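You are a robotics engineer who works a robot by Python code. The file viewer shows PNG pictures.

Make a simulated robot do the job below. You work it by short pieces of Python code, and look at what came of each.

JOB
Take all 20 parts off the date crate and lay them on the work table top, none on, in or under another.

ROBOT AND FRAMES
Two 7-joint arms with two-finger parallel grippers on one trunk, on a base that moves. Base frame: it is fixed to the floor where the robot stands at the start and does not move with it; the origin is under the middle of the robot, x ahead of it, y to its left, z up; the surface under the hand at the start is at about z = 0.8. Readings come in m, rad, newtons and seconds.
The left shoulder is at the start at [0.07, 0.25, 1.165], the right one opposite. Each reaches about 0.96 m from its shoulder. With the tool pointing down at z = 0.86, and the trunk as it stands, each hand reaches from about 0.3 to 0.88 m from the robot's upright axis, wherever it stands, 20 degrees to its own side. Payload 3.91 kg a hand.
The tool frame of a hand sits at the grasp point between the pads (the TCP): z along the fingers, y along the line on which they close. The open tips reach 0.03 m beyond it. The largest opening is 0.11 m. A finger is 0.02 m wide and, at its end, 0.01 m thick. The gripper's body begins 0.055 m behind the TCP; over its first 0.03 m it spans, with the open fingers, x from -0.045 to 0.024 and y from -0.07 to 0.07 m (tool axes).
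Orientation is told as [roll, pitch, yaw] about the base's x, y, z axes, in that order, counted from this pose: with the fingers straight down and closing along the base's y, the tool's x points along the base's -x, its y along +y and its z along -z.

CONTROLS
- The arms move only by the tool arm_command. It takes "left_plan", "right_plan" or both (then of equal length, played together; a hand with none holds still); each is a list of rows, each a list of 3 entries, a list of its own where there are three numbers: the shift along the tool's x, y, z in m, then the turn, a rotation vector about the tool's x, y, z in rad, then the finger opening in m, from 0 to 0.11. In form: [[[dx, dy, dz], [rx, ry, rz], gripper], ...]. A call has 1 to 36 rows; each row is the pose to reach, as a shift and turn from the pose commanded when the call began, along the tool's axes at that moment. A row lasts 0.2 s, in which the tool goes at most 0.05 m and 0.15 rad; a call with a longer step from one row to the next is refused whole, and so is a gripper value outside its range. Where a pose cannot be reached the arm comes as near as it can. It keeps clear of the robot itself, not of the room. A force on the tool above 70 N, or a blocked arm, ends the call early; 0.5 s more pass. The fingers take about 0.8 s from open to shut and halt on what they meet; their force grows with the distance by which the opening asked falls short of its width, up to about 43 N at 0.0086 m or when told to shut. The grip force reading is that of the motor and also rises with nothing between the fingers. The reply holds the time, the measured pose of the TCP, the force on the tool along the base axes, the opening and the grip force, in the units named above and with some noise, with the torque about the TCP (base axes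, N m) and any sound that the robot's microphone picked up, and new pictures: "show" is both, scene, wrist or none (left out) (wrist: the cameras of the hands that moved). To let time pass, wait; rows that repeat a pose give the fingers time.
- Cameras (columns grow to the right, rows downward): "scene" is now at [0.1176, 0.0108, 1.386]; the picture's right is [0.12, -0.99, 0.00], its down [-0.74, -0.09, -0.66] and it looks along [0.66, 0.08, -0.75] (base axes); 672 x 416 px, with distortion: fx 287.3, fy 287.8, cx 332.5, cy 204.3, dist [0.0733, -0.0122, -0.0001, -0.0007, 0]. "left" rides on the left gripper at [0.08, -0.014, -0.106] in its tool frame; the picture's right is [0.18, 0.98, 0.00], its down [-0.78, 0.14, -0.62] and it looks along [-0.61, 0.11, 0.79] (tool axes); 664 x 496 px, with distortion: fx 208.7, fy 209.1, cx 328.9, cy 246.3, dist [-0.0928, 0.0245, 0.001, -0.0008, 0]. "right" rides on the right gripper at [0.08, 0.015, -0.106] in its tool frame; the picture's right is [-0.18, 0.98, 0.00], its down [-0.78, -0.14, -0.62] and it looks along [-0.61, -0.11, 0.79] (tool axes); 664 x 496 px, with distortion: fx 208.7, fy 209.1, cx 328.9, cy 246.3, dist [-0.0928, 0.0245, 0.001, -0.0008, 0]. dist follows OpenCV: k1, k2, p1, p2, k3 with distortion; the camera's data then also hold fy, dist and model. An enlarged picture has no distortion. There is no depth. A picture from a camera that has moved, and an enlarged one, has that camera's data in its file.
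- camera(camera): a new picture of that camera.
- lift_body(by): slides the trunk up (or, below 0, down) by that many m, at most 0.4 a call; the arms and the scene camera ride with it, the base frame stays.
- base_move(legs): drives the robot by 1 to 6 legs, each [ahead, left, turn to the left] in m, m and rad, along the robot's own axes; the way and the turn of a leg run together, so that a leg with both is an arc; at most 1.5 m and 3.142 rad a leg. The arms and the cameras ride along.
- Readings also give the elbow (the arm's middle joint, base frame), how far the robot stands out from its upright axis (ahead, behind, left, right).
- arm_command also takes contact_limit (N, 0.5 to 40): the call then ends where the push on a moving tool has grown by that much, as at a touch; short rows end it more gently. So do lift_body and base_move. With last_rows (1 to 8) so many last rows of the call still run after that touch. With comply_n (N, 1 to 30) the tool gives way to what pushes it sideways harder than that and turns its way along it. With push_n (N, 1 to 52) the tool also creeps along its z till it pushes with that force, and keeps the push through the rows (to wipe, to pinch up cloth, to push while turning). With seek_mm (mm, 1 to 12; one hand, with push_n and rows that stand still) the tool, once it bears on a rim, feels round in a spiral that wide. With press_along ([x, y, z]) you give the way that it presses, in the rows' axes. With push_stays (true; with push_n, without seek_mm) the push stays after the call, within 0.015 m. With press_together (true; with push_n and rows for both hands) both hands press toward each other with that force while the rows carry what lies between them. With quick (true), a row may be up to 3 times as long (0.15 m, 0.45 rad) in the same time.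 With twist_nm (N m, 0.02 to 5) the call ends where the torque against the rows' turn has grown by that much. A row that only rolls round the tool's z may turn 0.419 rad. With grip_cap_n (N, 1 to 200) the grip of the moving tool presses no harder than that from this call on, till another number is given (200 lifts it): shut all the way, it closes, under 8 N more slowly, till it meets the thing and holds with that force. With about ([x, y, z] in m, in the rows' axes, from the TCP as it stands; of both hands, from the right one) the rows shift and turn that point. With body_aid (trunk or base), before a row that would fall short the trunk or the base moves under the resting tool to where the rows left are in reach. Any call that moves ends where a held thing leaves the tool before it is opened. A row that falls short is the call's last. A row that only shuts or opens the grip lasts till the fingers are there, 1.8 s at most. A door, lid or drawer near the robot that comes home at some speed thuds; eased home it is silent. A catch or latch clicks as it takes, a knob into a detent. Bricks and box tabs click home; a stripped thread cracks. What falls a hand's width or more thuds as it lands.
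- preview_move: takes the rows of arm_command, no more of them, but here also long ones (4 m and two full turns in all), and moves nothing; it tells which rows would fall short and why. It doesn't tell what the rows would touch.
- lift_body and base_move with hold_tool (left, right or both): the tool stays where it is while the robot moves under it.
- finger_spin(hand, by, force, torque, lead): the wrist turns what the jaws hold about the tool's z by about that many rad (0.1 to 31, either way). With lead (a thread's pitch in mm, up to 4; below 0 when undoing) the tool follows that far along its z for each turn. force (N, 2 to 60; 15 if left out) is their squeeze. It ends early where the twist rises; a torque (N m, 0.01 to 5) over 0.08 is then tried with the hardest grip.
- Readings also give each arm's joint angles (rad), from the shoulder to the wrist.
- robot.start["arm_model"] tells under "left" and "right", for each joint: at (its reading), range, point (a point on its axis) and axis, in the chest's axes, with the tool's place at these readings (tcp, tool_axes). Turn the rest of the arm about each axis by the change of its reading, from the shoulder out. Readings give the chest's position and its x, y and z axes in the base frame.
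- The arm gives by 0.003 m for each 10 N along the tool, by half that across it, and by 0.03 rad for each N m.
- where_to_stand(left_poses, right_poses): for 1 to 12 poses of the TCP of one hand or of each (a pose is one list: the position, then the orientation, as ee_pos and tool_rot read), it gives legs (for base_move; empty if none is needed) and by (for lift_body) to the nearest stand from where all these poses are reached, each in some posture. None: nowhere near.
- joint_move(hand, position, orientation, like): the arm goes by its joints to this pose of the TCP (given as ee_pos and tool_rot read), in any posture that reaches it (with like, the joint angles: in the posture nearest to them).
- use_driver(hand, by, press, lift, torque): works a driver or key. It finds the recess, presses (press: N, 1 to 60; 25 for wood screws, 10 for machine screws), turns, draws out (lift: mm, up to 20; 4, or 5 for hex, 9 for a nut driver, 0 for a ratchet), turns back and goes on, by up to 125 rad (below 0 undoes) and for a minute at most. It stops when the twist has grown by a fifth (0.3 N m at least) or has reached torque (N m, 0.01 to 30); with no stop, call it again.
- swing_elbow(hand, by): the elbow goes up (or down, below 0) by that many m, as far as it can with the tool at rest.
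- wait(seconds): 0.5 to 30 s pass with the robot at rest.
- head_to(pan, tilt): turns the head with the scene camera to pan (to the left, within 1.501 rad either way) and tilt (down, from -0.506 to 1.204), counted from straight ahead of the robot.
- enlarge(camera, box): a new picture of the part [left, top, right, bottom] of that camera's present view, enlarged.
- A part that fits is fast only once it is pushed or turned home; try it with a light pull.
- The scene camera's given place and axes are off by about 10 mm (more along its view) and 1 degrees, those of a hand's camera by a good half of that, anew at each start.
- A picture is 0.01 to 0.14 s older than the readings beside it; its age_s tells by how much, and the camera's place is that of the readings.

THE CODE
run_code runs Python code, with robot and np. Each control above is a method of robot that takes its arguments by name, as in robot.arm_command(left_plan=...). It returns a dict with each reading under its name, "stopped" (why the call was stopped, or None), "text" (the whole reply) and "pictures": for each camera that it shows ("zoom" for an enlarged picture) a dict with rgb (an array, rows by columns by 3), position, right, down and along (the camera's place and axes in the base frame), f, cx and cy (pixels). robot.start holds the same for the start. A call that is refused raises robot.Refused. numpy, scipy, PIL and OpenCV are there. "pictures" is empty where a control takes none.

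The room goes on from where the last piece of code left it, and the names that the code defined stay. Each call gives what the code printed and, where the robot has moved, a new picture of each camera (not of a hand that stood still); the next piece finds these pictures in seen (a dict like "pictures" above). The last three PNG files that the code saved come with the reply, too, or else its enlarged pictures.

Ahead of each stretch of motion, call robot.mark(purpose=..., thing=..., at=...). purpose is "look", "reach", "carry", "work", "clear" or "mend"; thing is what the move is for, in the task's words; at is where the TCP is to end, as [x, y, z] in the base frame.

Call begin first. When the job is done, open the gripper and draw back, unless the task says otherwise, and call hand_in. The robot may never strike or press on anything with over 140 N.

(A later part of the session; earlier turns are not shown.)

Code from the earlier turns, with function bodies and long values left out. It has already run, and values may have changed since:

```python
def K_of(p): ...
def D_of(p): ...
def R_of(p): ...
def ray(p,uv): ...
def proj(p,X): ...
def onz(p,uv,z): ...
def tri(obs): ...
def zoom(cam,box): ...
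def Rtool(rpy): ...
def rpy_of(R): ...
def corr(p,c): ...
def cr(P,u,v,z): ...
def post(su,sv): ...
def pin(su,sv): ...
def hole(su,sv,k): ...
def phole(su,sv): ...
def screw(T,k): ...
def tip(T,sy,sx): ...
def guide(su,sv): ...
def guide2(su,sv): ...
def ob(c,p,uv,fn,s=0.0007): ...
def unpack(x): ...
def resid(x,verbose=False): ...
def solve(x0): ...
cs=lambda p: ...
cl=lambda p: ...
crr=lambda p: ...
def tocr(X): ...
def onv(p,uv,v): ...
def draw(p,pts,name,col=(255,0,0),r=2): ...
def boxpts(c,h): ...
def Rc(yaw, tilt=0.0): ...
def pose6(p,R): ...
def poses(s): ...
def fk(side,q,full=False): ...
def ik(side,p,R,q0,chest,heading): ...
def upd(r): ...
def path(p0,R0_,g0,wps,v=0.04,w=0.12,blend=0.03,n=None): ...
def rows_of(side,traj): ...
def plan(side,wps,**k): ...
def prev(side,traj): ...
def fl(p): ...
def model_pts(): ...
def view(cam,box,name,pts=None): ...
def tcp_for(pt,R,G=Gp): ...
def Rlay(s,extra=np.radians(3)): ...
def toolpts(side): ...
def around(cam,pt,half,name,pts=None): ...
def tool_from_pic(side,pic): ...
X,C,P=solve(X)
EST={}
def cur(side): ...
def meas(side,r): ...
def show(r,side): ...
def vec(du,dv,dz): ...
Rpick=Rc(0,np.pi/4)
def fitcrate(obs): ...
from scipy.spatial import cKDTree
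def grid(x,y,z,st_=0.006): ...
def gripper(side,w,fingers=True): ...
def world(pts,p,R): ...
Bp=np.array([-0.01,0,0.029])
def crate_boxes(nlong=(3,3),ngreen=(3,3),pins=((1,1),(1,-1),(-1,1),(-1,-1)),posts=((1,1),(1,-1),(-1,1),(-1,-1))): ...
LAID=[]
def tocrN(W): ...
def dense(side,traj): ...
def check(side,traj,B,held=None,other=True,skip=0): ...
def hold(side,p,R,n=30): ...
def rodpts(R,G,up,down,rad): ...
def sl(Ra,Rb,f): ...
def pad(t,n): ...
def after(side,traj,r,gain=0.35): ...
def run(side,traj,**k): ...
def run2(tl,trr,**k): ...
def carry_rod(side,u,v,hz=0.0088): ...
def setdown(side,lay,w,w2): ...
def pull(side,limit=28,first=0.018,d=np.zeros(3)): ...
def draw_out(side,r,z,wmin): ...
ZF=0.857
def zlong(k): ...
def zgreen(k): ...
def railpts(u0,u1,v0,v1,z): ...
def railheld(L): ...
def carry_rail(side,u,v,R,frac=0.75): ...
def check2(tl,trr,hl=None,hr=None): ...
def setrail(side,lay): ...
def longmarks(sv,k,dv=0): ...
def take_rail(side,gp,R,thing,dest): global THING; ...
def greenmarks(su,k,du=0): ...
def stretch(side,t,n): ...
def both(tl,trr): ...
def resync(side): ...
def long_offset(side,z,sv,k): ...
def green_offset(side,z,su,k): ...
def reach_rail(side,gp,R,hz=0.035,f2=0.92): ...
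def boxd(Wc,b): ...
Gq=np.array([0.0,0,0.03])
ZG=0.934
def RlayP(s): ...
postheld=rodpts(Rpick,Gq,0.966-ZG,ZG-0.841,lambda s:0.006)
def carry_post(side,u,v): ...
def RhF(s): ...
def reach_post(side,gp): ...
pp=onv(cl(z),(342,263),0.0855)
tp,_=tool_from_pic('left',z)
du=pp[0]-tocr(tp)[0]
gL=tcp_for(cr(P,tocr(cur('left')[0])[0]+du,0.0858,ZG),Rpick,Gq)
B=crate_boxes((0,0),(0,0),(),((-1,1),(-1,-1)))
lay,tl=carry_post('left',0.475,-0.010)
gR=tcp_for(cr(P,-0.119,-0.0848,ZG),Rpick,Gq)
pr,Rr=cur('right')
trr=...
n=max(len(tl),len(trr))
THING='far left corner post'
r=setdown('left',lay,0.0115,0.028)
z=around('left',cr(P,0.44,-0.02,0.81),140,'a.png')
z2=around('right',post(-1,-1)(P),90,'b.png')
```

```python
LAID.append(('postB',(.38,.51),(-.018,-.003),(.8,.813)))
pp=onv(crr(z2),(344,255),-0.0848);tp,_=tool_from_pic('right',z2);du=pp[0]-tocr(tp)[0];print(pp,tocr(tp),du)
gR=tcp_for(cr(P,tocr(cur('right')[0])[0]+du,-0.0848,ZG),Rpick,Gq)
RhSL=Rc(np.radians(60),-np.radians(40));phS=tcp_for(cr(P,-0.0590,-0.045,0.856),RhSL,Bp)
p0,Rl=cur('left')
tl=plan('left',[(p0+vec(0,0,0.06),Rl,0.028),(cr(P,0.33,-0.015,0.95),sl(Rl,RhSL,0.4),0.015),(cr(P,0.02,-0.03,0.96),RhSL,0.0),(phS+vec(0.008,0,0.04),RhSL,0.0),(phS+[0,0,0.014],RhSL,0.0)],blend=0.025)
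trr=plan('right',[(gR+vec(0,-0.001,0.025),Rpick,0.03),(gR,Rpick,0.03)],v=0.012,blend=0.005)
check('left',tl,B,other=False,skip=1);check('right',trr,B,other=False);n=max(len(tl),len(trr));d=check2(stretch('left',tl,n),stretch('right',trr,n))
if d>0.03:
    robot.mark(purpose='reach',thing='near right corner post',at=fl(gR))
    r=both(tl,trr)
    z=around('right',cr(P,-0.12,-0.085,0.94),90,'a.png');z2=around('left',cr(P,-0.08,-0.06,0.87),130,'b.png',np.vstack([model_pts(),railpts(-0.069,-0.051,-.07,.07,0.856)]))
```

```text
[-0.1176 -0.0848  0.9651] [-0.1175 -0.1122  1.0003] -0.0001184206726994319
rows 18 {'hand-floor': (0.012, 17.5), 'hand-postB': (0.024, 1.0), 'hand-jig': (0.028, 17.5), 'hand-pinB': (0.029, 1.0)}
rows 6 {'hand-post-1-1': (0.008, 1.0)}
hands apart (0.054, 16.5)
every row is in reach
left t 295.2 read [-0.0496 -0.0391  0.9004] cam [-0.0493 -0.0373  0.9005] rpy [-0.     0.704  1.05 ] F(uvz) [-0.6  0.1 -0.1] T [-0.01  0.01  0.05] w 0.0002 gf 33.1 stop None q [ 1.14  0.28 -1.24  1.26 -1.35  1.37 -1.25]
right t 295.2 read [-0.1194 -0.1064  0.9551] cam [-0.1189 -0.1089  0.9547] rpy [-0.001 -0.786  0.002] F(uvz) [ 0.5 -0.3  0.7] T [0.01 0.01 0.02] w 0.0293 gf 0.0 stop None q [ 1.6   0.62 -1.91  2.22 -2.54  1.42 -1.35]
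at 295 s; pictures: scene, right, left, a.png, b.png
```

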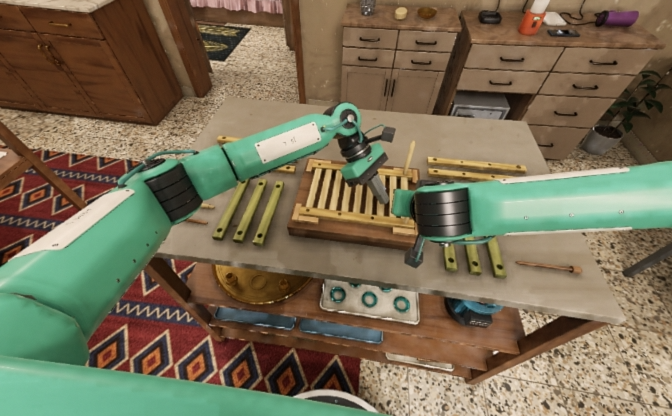

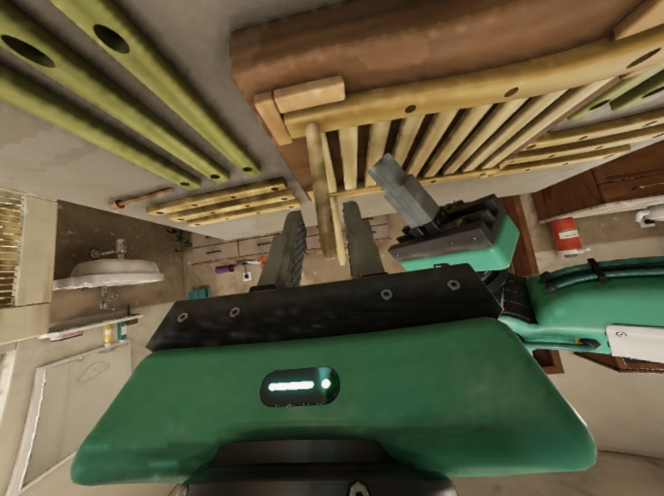

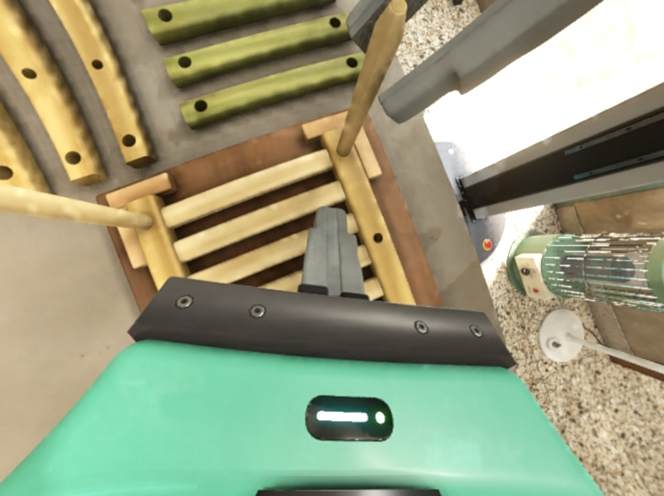

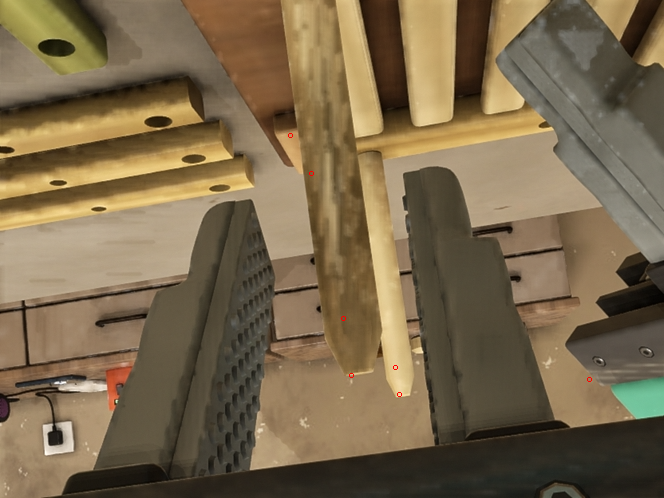

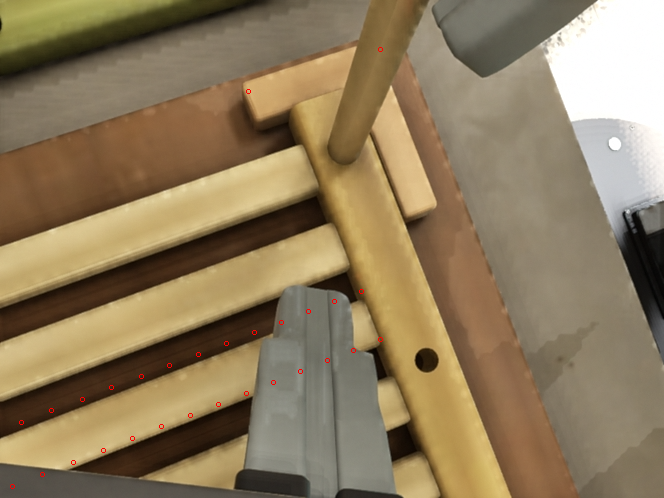

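```python
phS=tcp_for(cr(P,-0.0575,-0.045,0.856),RhSL,Bp)
robot.mark(purpose='work',thing='hold the date crate floor down',at=fl(phS))
r=hold('left',phS+vec(0,0,0.002),RhSL,33);pm,Rm=show(r,'right')
d_=tocr(gR)-tocr(pm);print('right shift',d_)
robot.mark(purpose='work',thing='pull the near right corner post',at=fl(gR+[0,0,0.04]))
p0,R=cur('right');p1=p0+vec(0.0015,d_[1],0)
r=run('right',[(p1,R,0.02)])
r=pull('right',limit=24,first=0.02);show(r,'left')
z=around('right',cr(P,-0.12,-0.085,0.90),130,'a.png',world(postheld[::3],*cur('right')));z2=view('scene',[285,130,435,250],'b.png')
```

```text
left t 296.3 read [-0.0476 -0.0379  0.8806] cam [-0.0478 -0.0395  0.8816] rpy [-0.008  0.715  1.043] F(uvz) [ 2.5 -2.4 29.9] T [ 0.3  -0.25 -0.02] w 0.0002 gf 33.1 stop None q [ 1.11  0.27 -1.24  1.22 -1.35  1.36 -1.3 ]
   off by [ 0.0003  0.0008 -0.0055]
right t 296.3 read [-0.1187 -0.1093  0.9552] cam [-0.1182 -0.1091  0.955 ] rpy [-0.001 -0.788  0.002] F(uvz) [-0.3  0.1 -0.3] T [0.03 0.03 0.02] w 0.0293 gf 0.0 stop None q [ 1.6   0.61 -1.91  2.21 -2.54  1.42 -1.35]
right shift [-0.0005  0.0032  0.0001]
right t 297.8 read [-0.117  -0.104   0.9552] cam [-0.1171 -0.1041  0.9555] rpy [-0.001 -0.789  0.002] F(uvz) [ 0.1 -1.  -0.5] T [ 0.01  0.01 -0.01] w 0.0202 gf 0.1 stop None q [ 1.6   0.61 -1.91  2.2  -2.54  1.41 -1.36]
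right t 298.3 read [-0.1186 -0.1033  0.9564] cam [-0.1184 -0.1044  0.957 ] rpy [-0.001 -0.785  0.001] F(uvz) [-2.3 -0.6  0.2] T [-0.04 -0.05 -0.02] w 0.0104 gf 42.6 stop None q [ 1.6   0.61 -1.91  2.2  -2.53  1.4  -1.36]
right t 299.6 read [-0.1162 -0.1023  0.9756] cam [-0.1163 -0.1038  0.9749] rpy [-0.001 -0.788  0.001] F(uvz) [ 0.7 -0.  -0.4] T [0.01 0.01 0.02] w 0.011 gf 36.7 stop None q [ 1.63  0.61 -1.88  2.2  -2.48  1.42 -1.38]
    ['heard: pop']
left t 299.6 read [-0.0476 -0.0378  0.8806] cam [-0.0477 -0.0394  0.8815] rpy [-0.007  0.718  1.04 ] F(uvz) [ 5.3 -4.1 33.3] T [ 0.39 -0.2  -0.07] w 0.0002 gf 33.3 stop None q [ 1.11  0.27 -1.24  1.21 -1.35  1.36 -1.31]
    ['heard: pop']
at 300 s; pictures: scene, right, left, a.png, b.png
```

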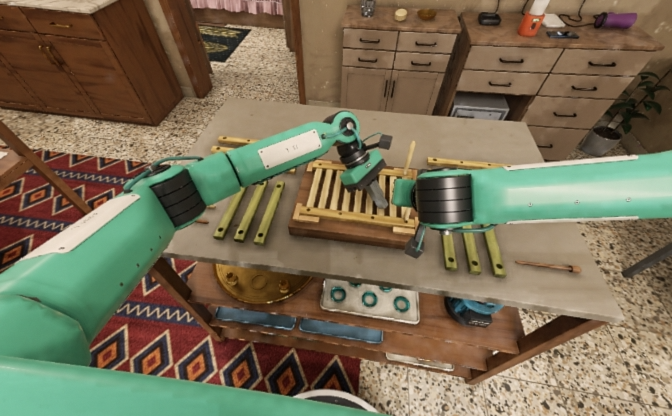

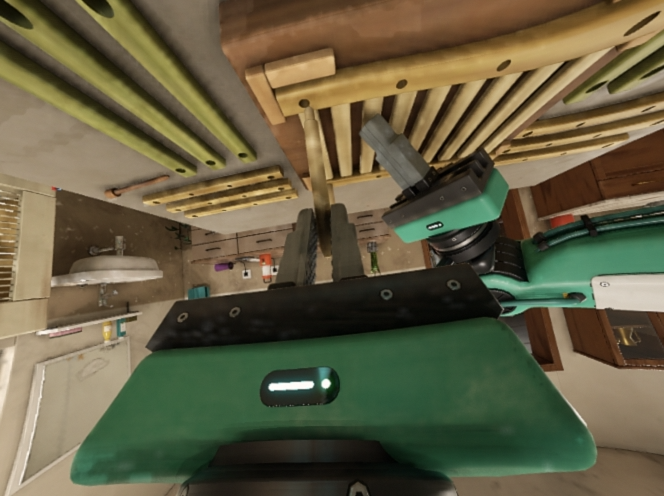

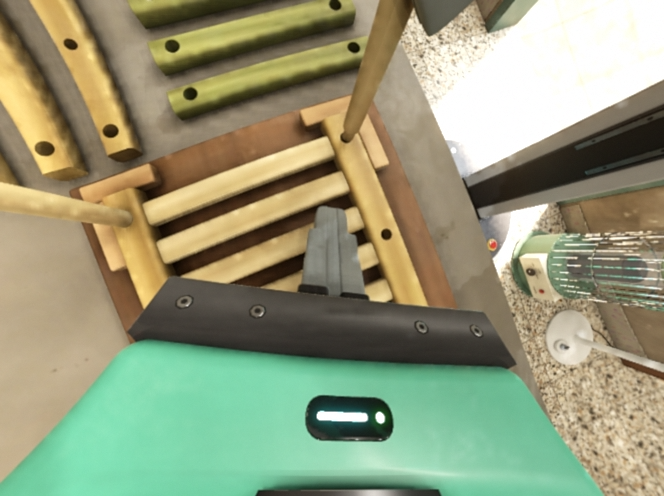

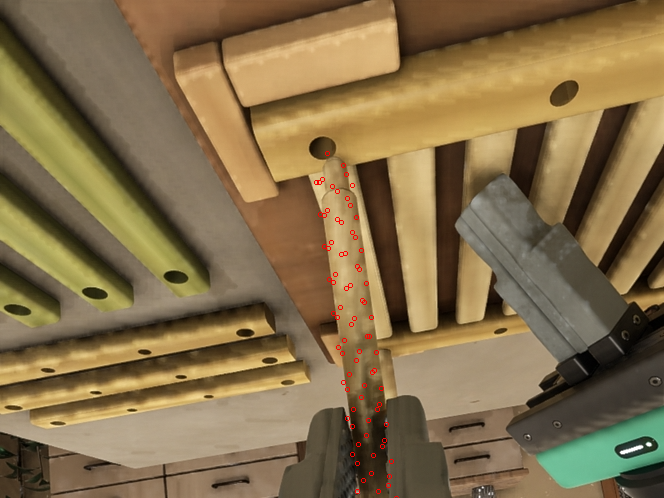

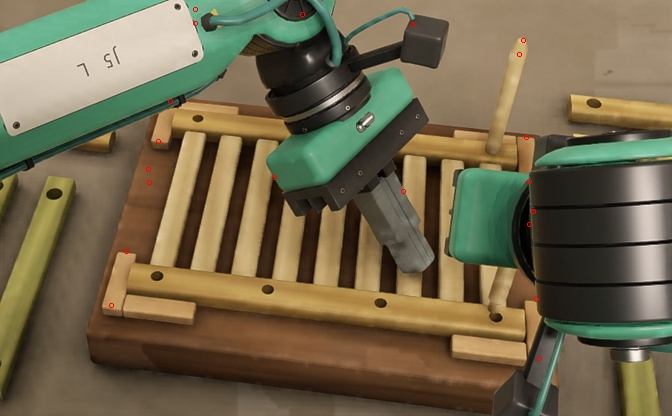

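```python
EST['left']=(EST['left'][0]-[0,0,0.022],EST['left'][1])
B=crate_boxes((0,0),(0,0),(),((-1,1),))
lay,trr=carry_post('right',-0.475,-0.067)
RhFL=Rc(np.radians(92),-np.radians(42));phF=tcp_for(cr(P,-0.045,0.0858,ZF),RhFL,Bp);pl=cur('left')[0]
gp=tcp_for(cr(P,-0.119,0.0855,ZG),Rpick,Gq)
sw=cKDTree(np.vstack([world(gripper('right',0.03),gp+[0,0,dz],Rpick) for dz in np.arange(0,0.07,0.01)]))
print('gap at far post',min(sw.query(world(gripper('left',0),phF+[0,0,dz],RhFL))[0].min() for dz in(0,0.018)))
tl=plan('left',[(pl+vec(0,0,0.06),RhSL,0.0),(phF+vec(0,-0.01,0.04),RhFL,0.0),(phF+[0,0,0.018],RhFL,0.0)],v=0.02,blend=0.015)
check('right',trr,B,held=postheld,other=False);check('left',tl,B,other=False,skip=2);n=max(len(tl),len(trr));d=check2(stretch('left',tl,n),stretch('right',trr,n),hr=postheld)
```

```text
gap at far post 0.024710764243203613
rows 22 {'hand-table': (0.009, 21.5), 'held-table': (0.009, 21.5), 'held-floor': (0.013, 0.0), 'held-jig': (0.029, 0.0), 'hand-pinD': (0.029, 21.5)}
rows 12 {'hand-floor': (0.013, 2.0), 'hand-jig': (0.029, 2.0)}
hands apart (0.054, 0.0)
every row is in reach
at 300 s; pictures: scene
```

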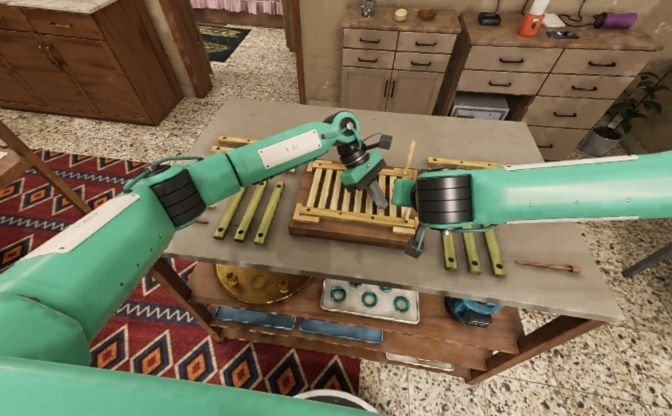

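```python
THING='near right corner post';robot.mark(purpose='carry',thing=THING,at=fl(lay))
r=both(tl,trr)
r=setdown('right',lay,0.0115,0.028)
z=around('right',cr(P,-0.44,-0.05,0.81),150,'a.png')
```

```text
left t 305.0 read [-0.0338  0.0853  0.9031] cam [-0.0331  0.086   0.9041] rpy [0.006 0.731 1.61 ] F(uvz) [0.1 0.  0. ] T [-0.03 -0.03 -0.02] w 0.0002 gf 33.5 stop None q [ 1.18  0.24 -1.19  1.01 -1.44  1.13 -0.97]
right t 305.0 read [-0.4961 -0.0686  0.837 ] cam [-0.4989 -0.0662  0.8382] rpy [ 0.003  0.774 -1.573] F(uvz) [-0.2  0.5 -0.4] T [0.02 0.03 0.  ] w 0.0101 gf 42.3 stop None q [ 1.29  1.15 -1.72  1.18 -0.7   1.25 -1.85]
right t 306.7 read [-0.4948 -0.0668  0.8286] cam [-0.4968 -0.0653  0.8294] rpy [ 0.002  0.775 -1.573] F(uvz) [ 0.1 -0.5 -0.1] T [ 0.01 -0.01  0.01] w 0.0101 gf 43.2 stop stopped in row 5 (right hand): the force on the tool changed by as much as was asked; the commanded pose now lies on the row's line, as far along as the tool got q [ 1.27  1.14 -1.71  1.16 -0.7   1.25 -1.86]
    ["stopped in row 5 (right hand): the force on the tool changed by as much as was asked; the commanded pose now lies on the row's line, as far along as the tool got"]
   off by [0.0002 0.0009 0.0036]
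   set at dz -0.0004216719825481663
right t 308.1 read [-0.4975 -0.068   0.8287] cam [-0.4964 -0.0644  0.8307] rpy [-0.001  0.778 -1.569] F(uvz) [ 0.  -0.1 -0.5] T [-0.    0.02  0.  ] w 0.0284 gf 0.0 stop None q [ 1.27  1.14 -1.71  1.16 -0.7   1.26 -1.87]
at 308 s; pictures: scene, right, left, a.png
```

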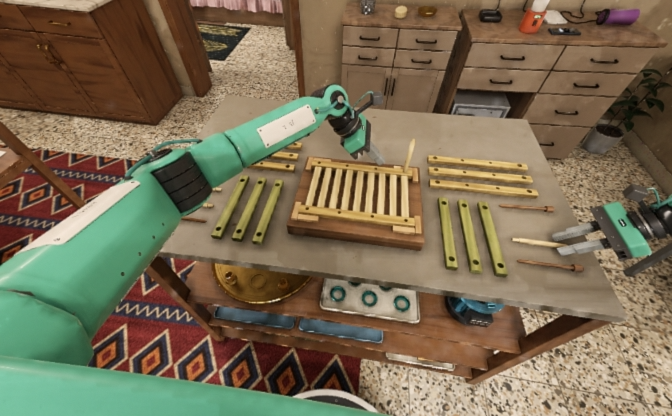

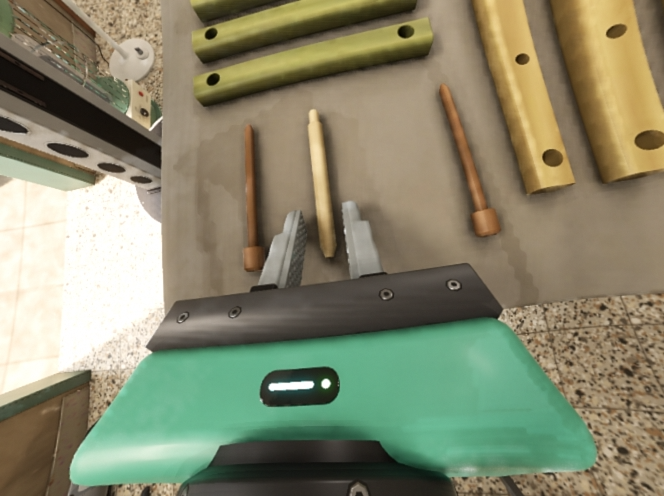

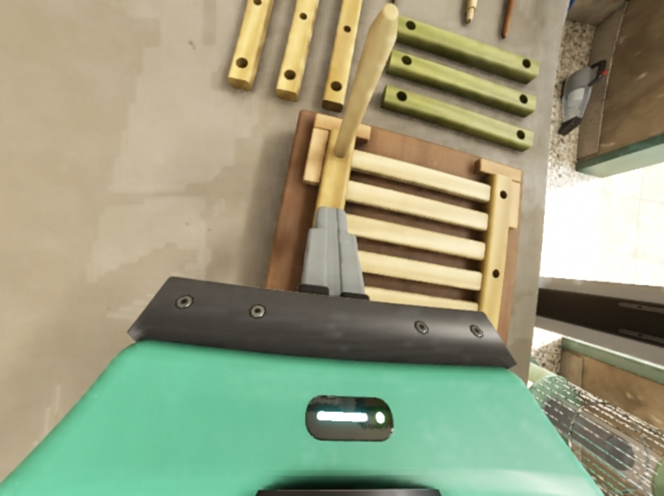

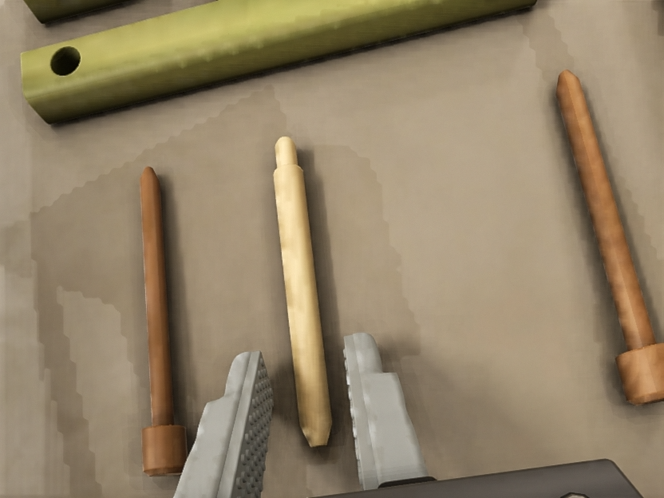

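```python
LAID.append(('postC',(-.51,-.38),(-.074,-.058),(.8,.813)))
gR=tcp_for(cr(P,-0.1188,0.0855,ZG),Rpick,Gq)
trr=reach_post('right',gR);check('right',trr,B,skip=1);prev('right',trr+[(gR,Rpick,.03)])
robot.mark(purpose='reach',thing='far right corner post',at=fl(gR))
r=run('right',trr)
robot.mark(purpose='work',thing='hold the date crate floor down',at=fl(phF))
pm,Rm=show(r,'left');EST['left']=(pm,EST['left'][1])
r=hold('left',phF+vec(0,0,0.002),RhFL,33);pm,Rm=show(r,'right');EST['right']=(pm,sl(EST['right'][1],Rm,0.5))
z=around('right',post(-1,1)(P),90,'a.png');z2=around('left',cr(P,-0.09,0.085,0.9),140,'b.png')
```

```text
rows 22 {'hand-post-11': (0.01, 21.5), 'hand-postC': (0.023, 1.0), 'hand-pinD': (0.028, 1.0)}
every row is in reach
right t 313.0 read [-0.1192  0.0592  0.9981] cam [-0.1173  0.058   0.9979] rpy [ 0.009 -0.787 -0.004] F(uvz) [ 0.4 -0.2  0.6] T [-0.03  0.   -0.02] w 0.0294 gf 0.0 stop None q [ 1.7   0.53 -1.86  1.74 -2.3   1.13 -1.67]
   off by [ 0.0006 -0.0027 -0.0022]
left t 313.0 read [-0.0338  0.0853  0.9032] cam [-0.033   0.0861  0.9042] rpy [0.005 0.731 1.61 ] F(uvz) [ 0.4 -0.7  0.6] T [-0.02  0.01 -0.03] w 0.0002 gf 33.3 stop None q [ 1.18  0.24 -1.19  1.02 -1.44  1.13 -0.96]
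left t 314.3 read [-0.0335  0.0854  0.8854] cam [-0.0321  0.086   0.8841] rpy [-0.006  0.756  1.601] F(uvz) [ 2.5 -1.  34.2] T [ 0.07 -0.41  0.01] w 0.0002 gf 33.2 stop None q [ 1.15  0.23 -1.18  0.98 -1.43  1.1  -1.02]
right t 314.3 read [-0.1188  0.0562  1.    ] cam [-0.1191  0.0568  0.9991] rpy [-0.005 -0.784  0.004] F(uvz) [0.2 0.1 0.2] T [-0.02 -0.   -0.01] w 0.0294 gf 0.2 stop None q [ 1.7   0.52 -1.87  1.73 -2.3   1.13 -1.68]
at 314 s; pictures: scene, right, left, a.png, b.png
```

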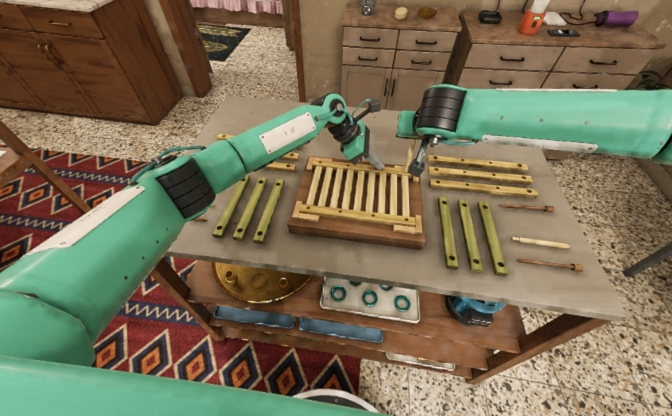

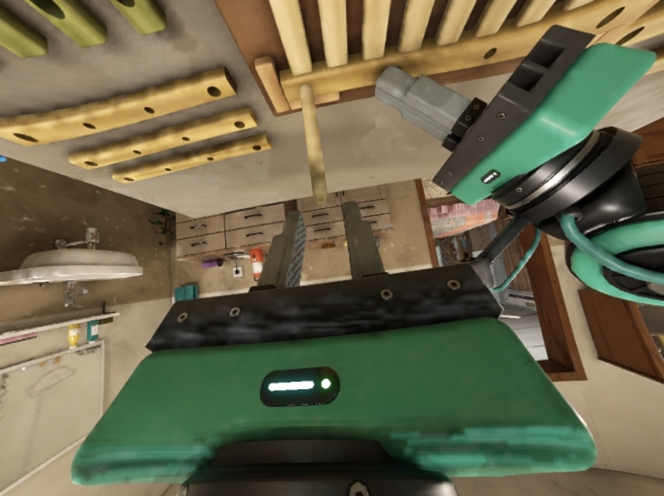

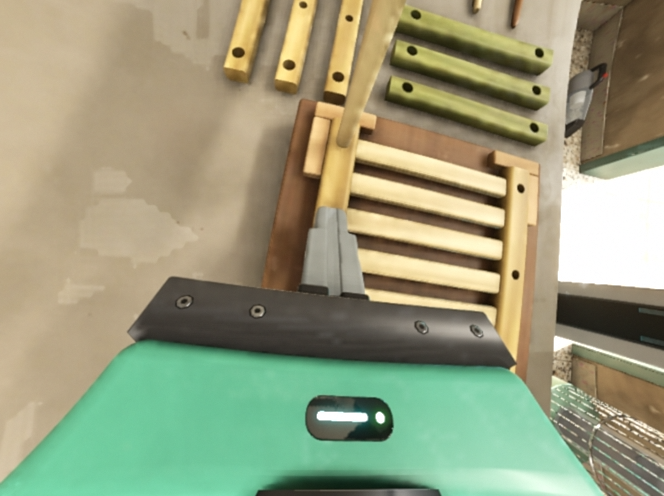

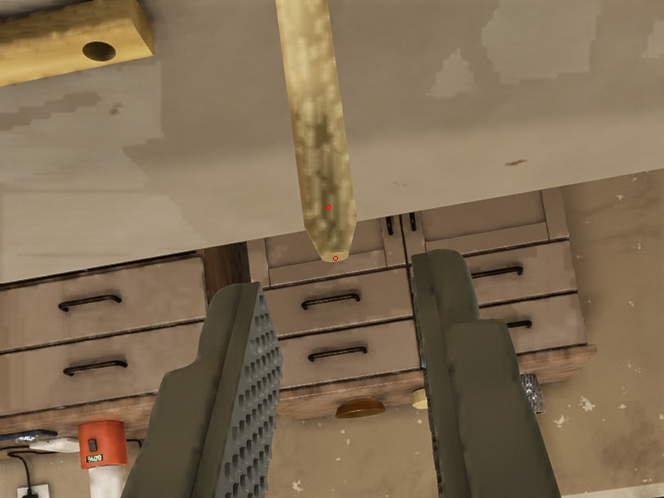

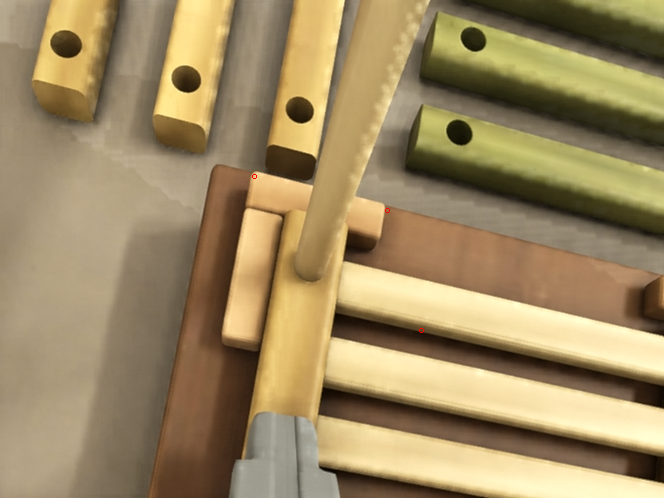

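```python
pp=onv(crr(z),(335,257),0.0855);tp,_=tool_from_pic('right',z);du=pp[0]-tocr(tp)[0];print(pp,tocr(tp),du,'foot',tocr(onz(cl(z2),(311,268),0.857)))
gR=tcp_for(cr(P,tocr(cur('right')[0])[0]+du,0.0852,ZG),Rpick,Gq)
robot.mark(purpose='reach',thing='far right corner post',at=fl(gR))
r=run('right',plan('right',[(gR+vec(0,0,0.02),Rpick,0.03),(gR,Rpick,0.03)],v=0.02,blend=0.005))
robot.mark(purpose='work',thing='pull the far right corner post',at=fl(gR+[0,0,0.04]))
r=pull('right',limit=23,first=0.02);show(r,'left')
z=around('right',cr(P,-0.12,0.085,0.90),130,'a.png',world(postheld[::3],*cur('right')));z2=view('scene',[285,130,435,250],'b.png')
```

```text
[-0.12    0.0855  0.9651] [-0.1191  0.0568  0.9991] -0.0009154922543728045 foot [-0.116   0.0853  0.857 ]
right t 316.2 read [-0.1199  0.0668  0.9552] cam [-0.1203  0.0668  0.9534] rpy [-0.004 -0.783  0.003] F(uvz) [ 0.3 -0.7  0.4] T [-0.01  0.02  0.02] w 0.0294 gf 0.0 stop None q [ 1.63  0.5  -1.89  1.68 -2.37  1.08 -1.66]
right t 316.8 read [-0.1201  0.0668  0.9552] cam [-0.1204  0.0671  0.9549] rpy [-0.003 -0.787  0.005] F(uvz) [ 1.  -0.5 -0.6] T [-0.01 -0.01  0.03] w 0.0103 gf 43.0 stop None q [ 1.63  0.5  -1.89  1.68 -2.37  1.08 -1.66]
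right t 318.1 read [-0.1202  0.067   0.9747] cam [-0.1189  0.0653  0.9755] rpy [-0.003 -0.786  0.004] F(uvz) [0.1 0.2 1.1] T [-0.02 -0.01 -0.01] w 0.0103 gf 43.1 stop None q [ 1.66  0.51 -1.88  1.69 -2.34  1.1  -1.68]
    ['heard: pop']
left t 318.1 read [-0.0335  0.0855  0.8854] cam [-0.032   0.0861  0.8841] rpy [-0.005  0.755  1.602] F(uvz) [ 0.9 -2.8 34. ] T [ 0.06 -0.38  0.  ] w 0.0002 gf 33.5 stop None q [ 1.15  0.23 -1.18  0.98 -1.43  1.11 -1.02]
    ['heard: pop']
at 318 s; pictures: scene, right, a.png, b.png
```

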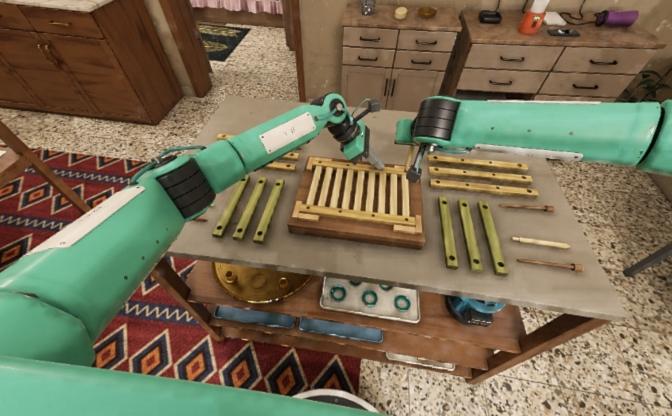

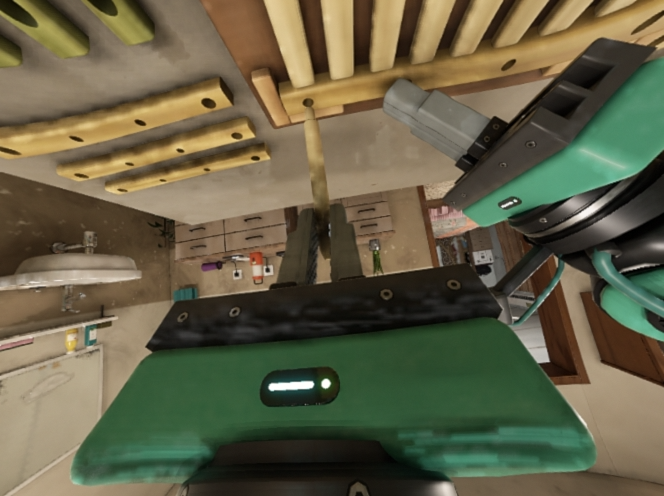

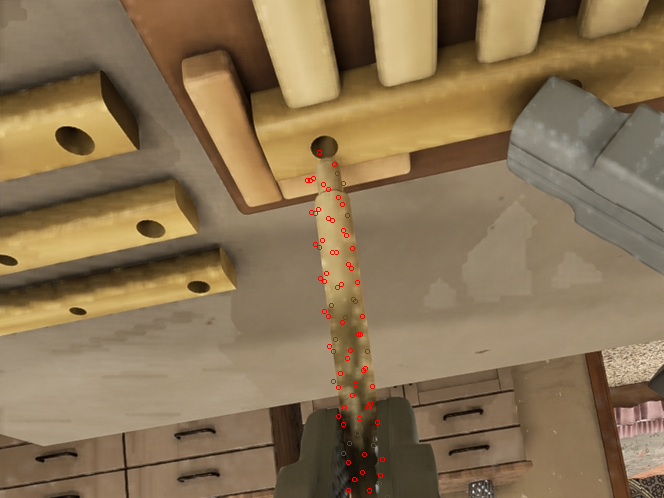

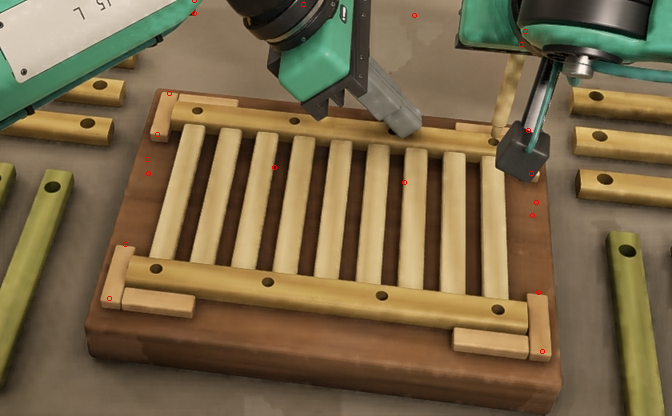

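```python
EST['left']=(EST['left'][0]-[0,0,0.022],EST['left'][1])
B=crate_boxes((0,0),(0,0),(),())
lay,trr=carry_post('right',-0.475,-0.009)
pl,Rl=cur('left');Rend=Rc(np.radians(70),-np.radians(20))
tl=plan('left',[(pl+vec(0.003,0,0.06),Rl,0.0),(cr(P,0.12,0.03,1.06),sl(Rl,Rend,0.5),0.06),(cr(P,0.27,-0.02,1.13),Rend,0.11)],blend=0.025)
check('right',trr,B,held=postheld,other=False);check('left',tl,B,other=False,skip=2);n=max(len(tl),len(trr));d=check2(stretch('left',tl,n),stretch('right',trr,n),hr=postheld)
if d>0.02:
    THING='far right corner post';robot.mark(purpose='carry',thing=THING,at=fl(lay))
    r=both(tl,trr)
    r=setdown('right',lay,0.0115,0.028)
    z=around('right',cr(P,-0.44,-0.02,0.81),150,'a.png')
```

```text
rows 22 {'hand-table': (0.009, 21.5), 'held-table': (0.009, 21.5), 'held-floor': (0.013, 0.0), 'held-jig': (0.029, 0.0), 'hand-pinC': (0.029, 21.5)}
rows 13 {}
hands apart (0.034, 0.0)
every row is in reach
left t 323.6 read [ 0.2684 -0.019   1.1327] cam [ 0.2685 -0.0192  1.1328] rpy [0.005 0.352 1.227] F(uvz) [ 0.4 -0.4  0.6] T [-0.01 -0.02  0.  ] w 0.1082 gf 0.1 stop None q [ 1.51  0.8  -1.14  1.44 -1.31  1.84 -1.19]
   off by [-0.0015  0.0009  0.0027]
right t 323.6 read [-0.4961 -0.0102  0.8376] cam [-0.4962 -0.0081  0.8371] rpy [-0.     0.775 -1.575] F(uvz) [-0.9 -0.1 -0.3] T [-0.02 -0.05 -0.01] w 0.0099 gf 43.4 stop None q [ 1.23  0.98 -1.58  0.92 -0.76  1.38 -1.86]
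right t 325.2 read [-0.4957 -0.0092  0.8282] cam [-0.4973 -0.0087  0.83  ] rpy [-0.001  0.775 -1.575] F(uvz) [ 0.4 -0.6  0.7] T [ 0.01 -0.01 -0.02] w 0.0099 gf 43.4 stop stopped in row 5 (right hand): the force on the tool changed by as much as was asked; the commanded pose now lies on the row's line, as far along as the tool got q [ 1.22  0.97 -1.58  0.89 -0.76  1.38 -1.87]
    ["stopped in row 5 (right hand): the force on the tool changed by as much as was asked; the commanded pose now lies on the row's line, as far along as the tool got"]
   off by [-0.0005  0.0001  0.0037]
   set at dz -0.0002960559932626561
right t 326.6 read [-0.4962 -0.009   0.8287] cam [-0.4964 -0.0073  0.8297] rpy [-0.008  0.777 -1.579] F(uvz) [-0.4  0.2  0.2] T [-0.01 -0.02  0.05] w 0.0283 gf 0.0 stop None q [ 1.22  0.97 -1.57  0.89 -0.76  1.38 -1.87]
at 327 s; pictures: scene, right, left, a.png
```

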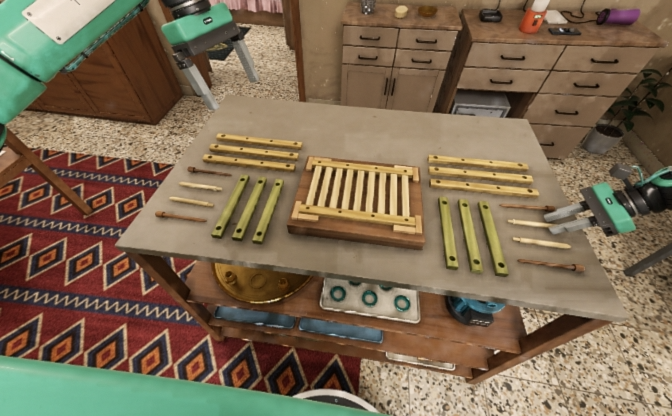

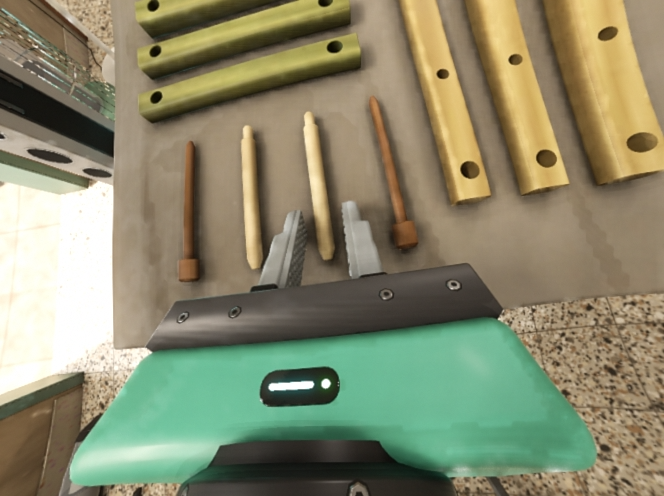

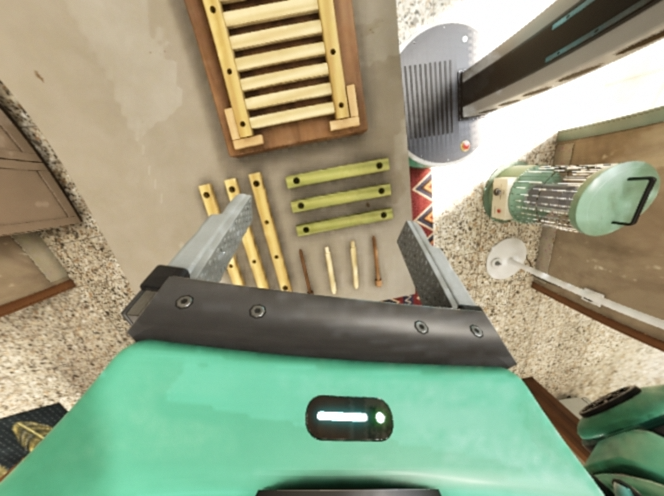

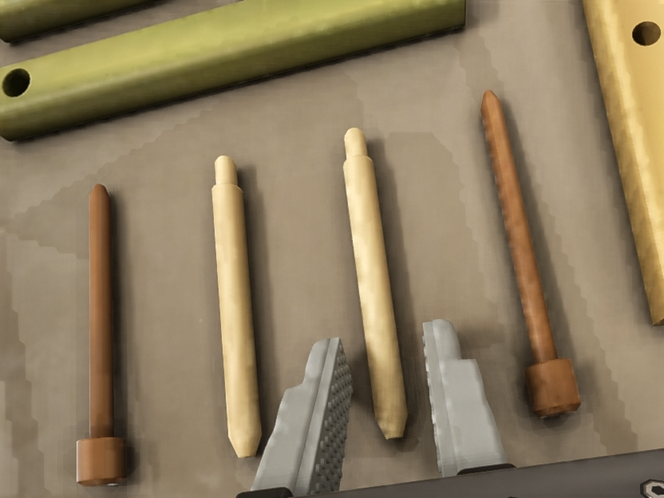

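```python
p0,Rr=cur('right');Rend=Rc(-np.radians(70),-np.radians(20));pe=cr(P,-0.36,-0.04,1.13)
trr=plan('right',[(p0+vec(0,0,0.07),Rr,0.028),(pe,Rend,0.11)],blend=0.025)
check('right',trr,B,skip=1)
robot.mark(purpose='clear',thing='far right corner post',at=fl(pe))
r=run('right',trr,show='both')
za=zoom('scene',[130,115,320,260]);zb=zoom('scene',[410,140,610,290]);zc_=zoom('scene',[275,140,440,260])
```

```text
rows 10 {'hand-pinC': (0.029, 1.0)}
right t 329.1 read [-0.3586 -0.0421  1.1298] cam [-0.3583 -0.0401  1.1303] rpy [-0.004  0.35  -1.219] F(uvz) [ 0.2 -0.1  0.3] T [0.01 0.   0.  ] w 0.1102 gf 0.1 stop None q [ 1.8   0.96 -1.58  1.46 -1.11  1.72 -1.35]
at 329 s; pictures: scene, right, 671_zoom.png, 672_zoom.png, 673_zoom.png
```

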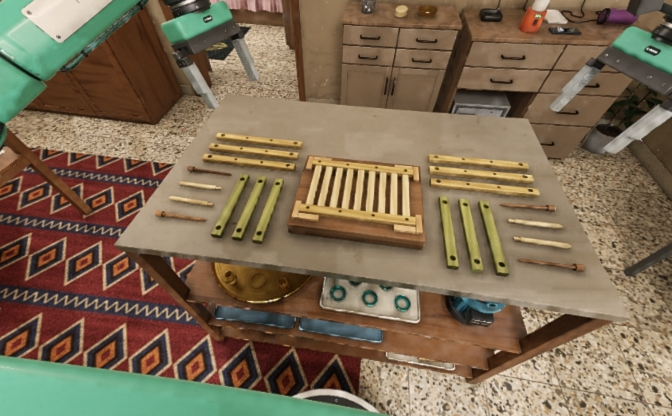

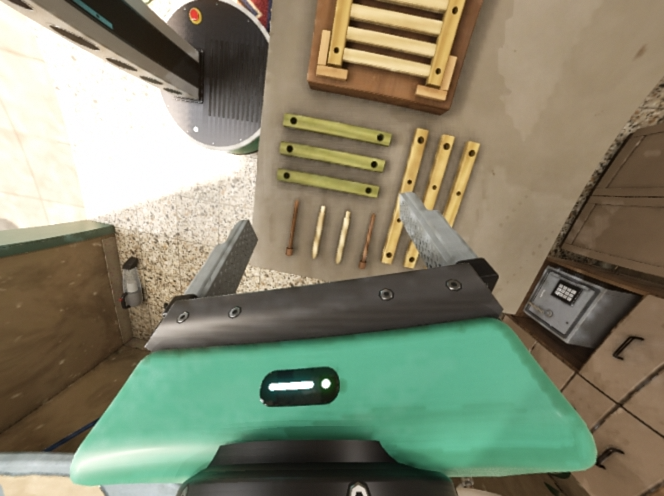

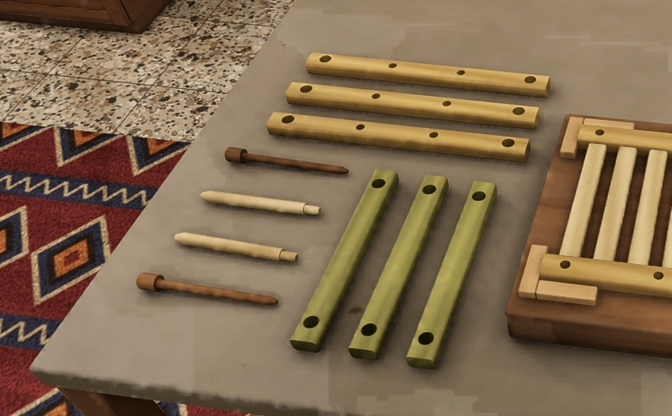

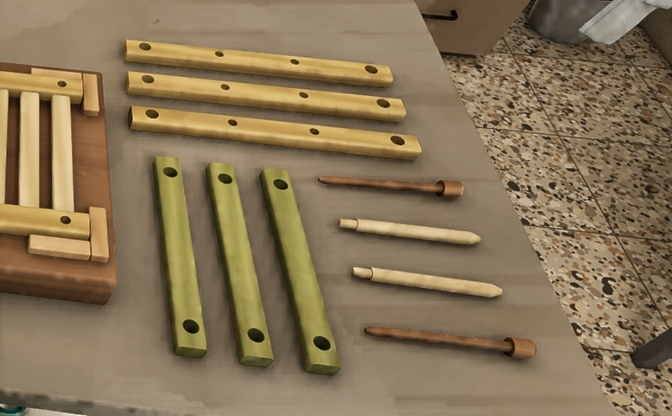

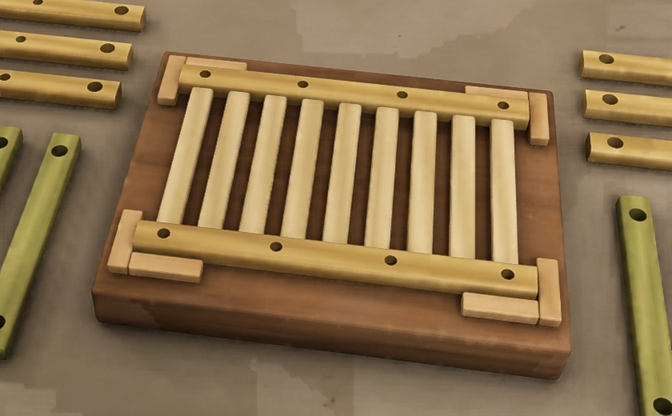

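Request:
hand_in()

```text
Handed in.
```

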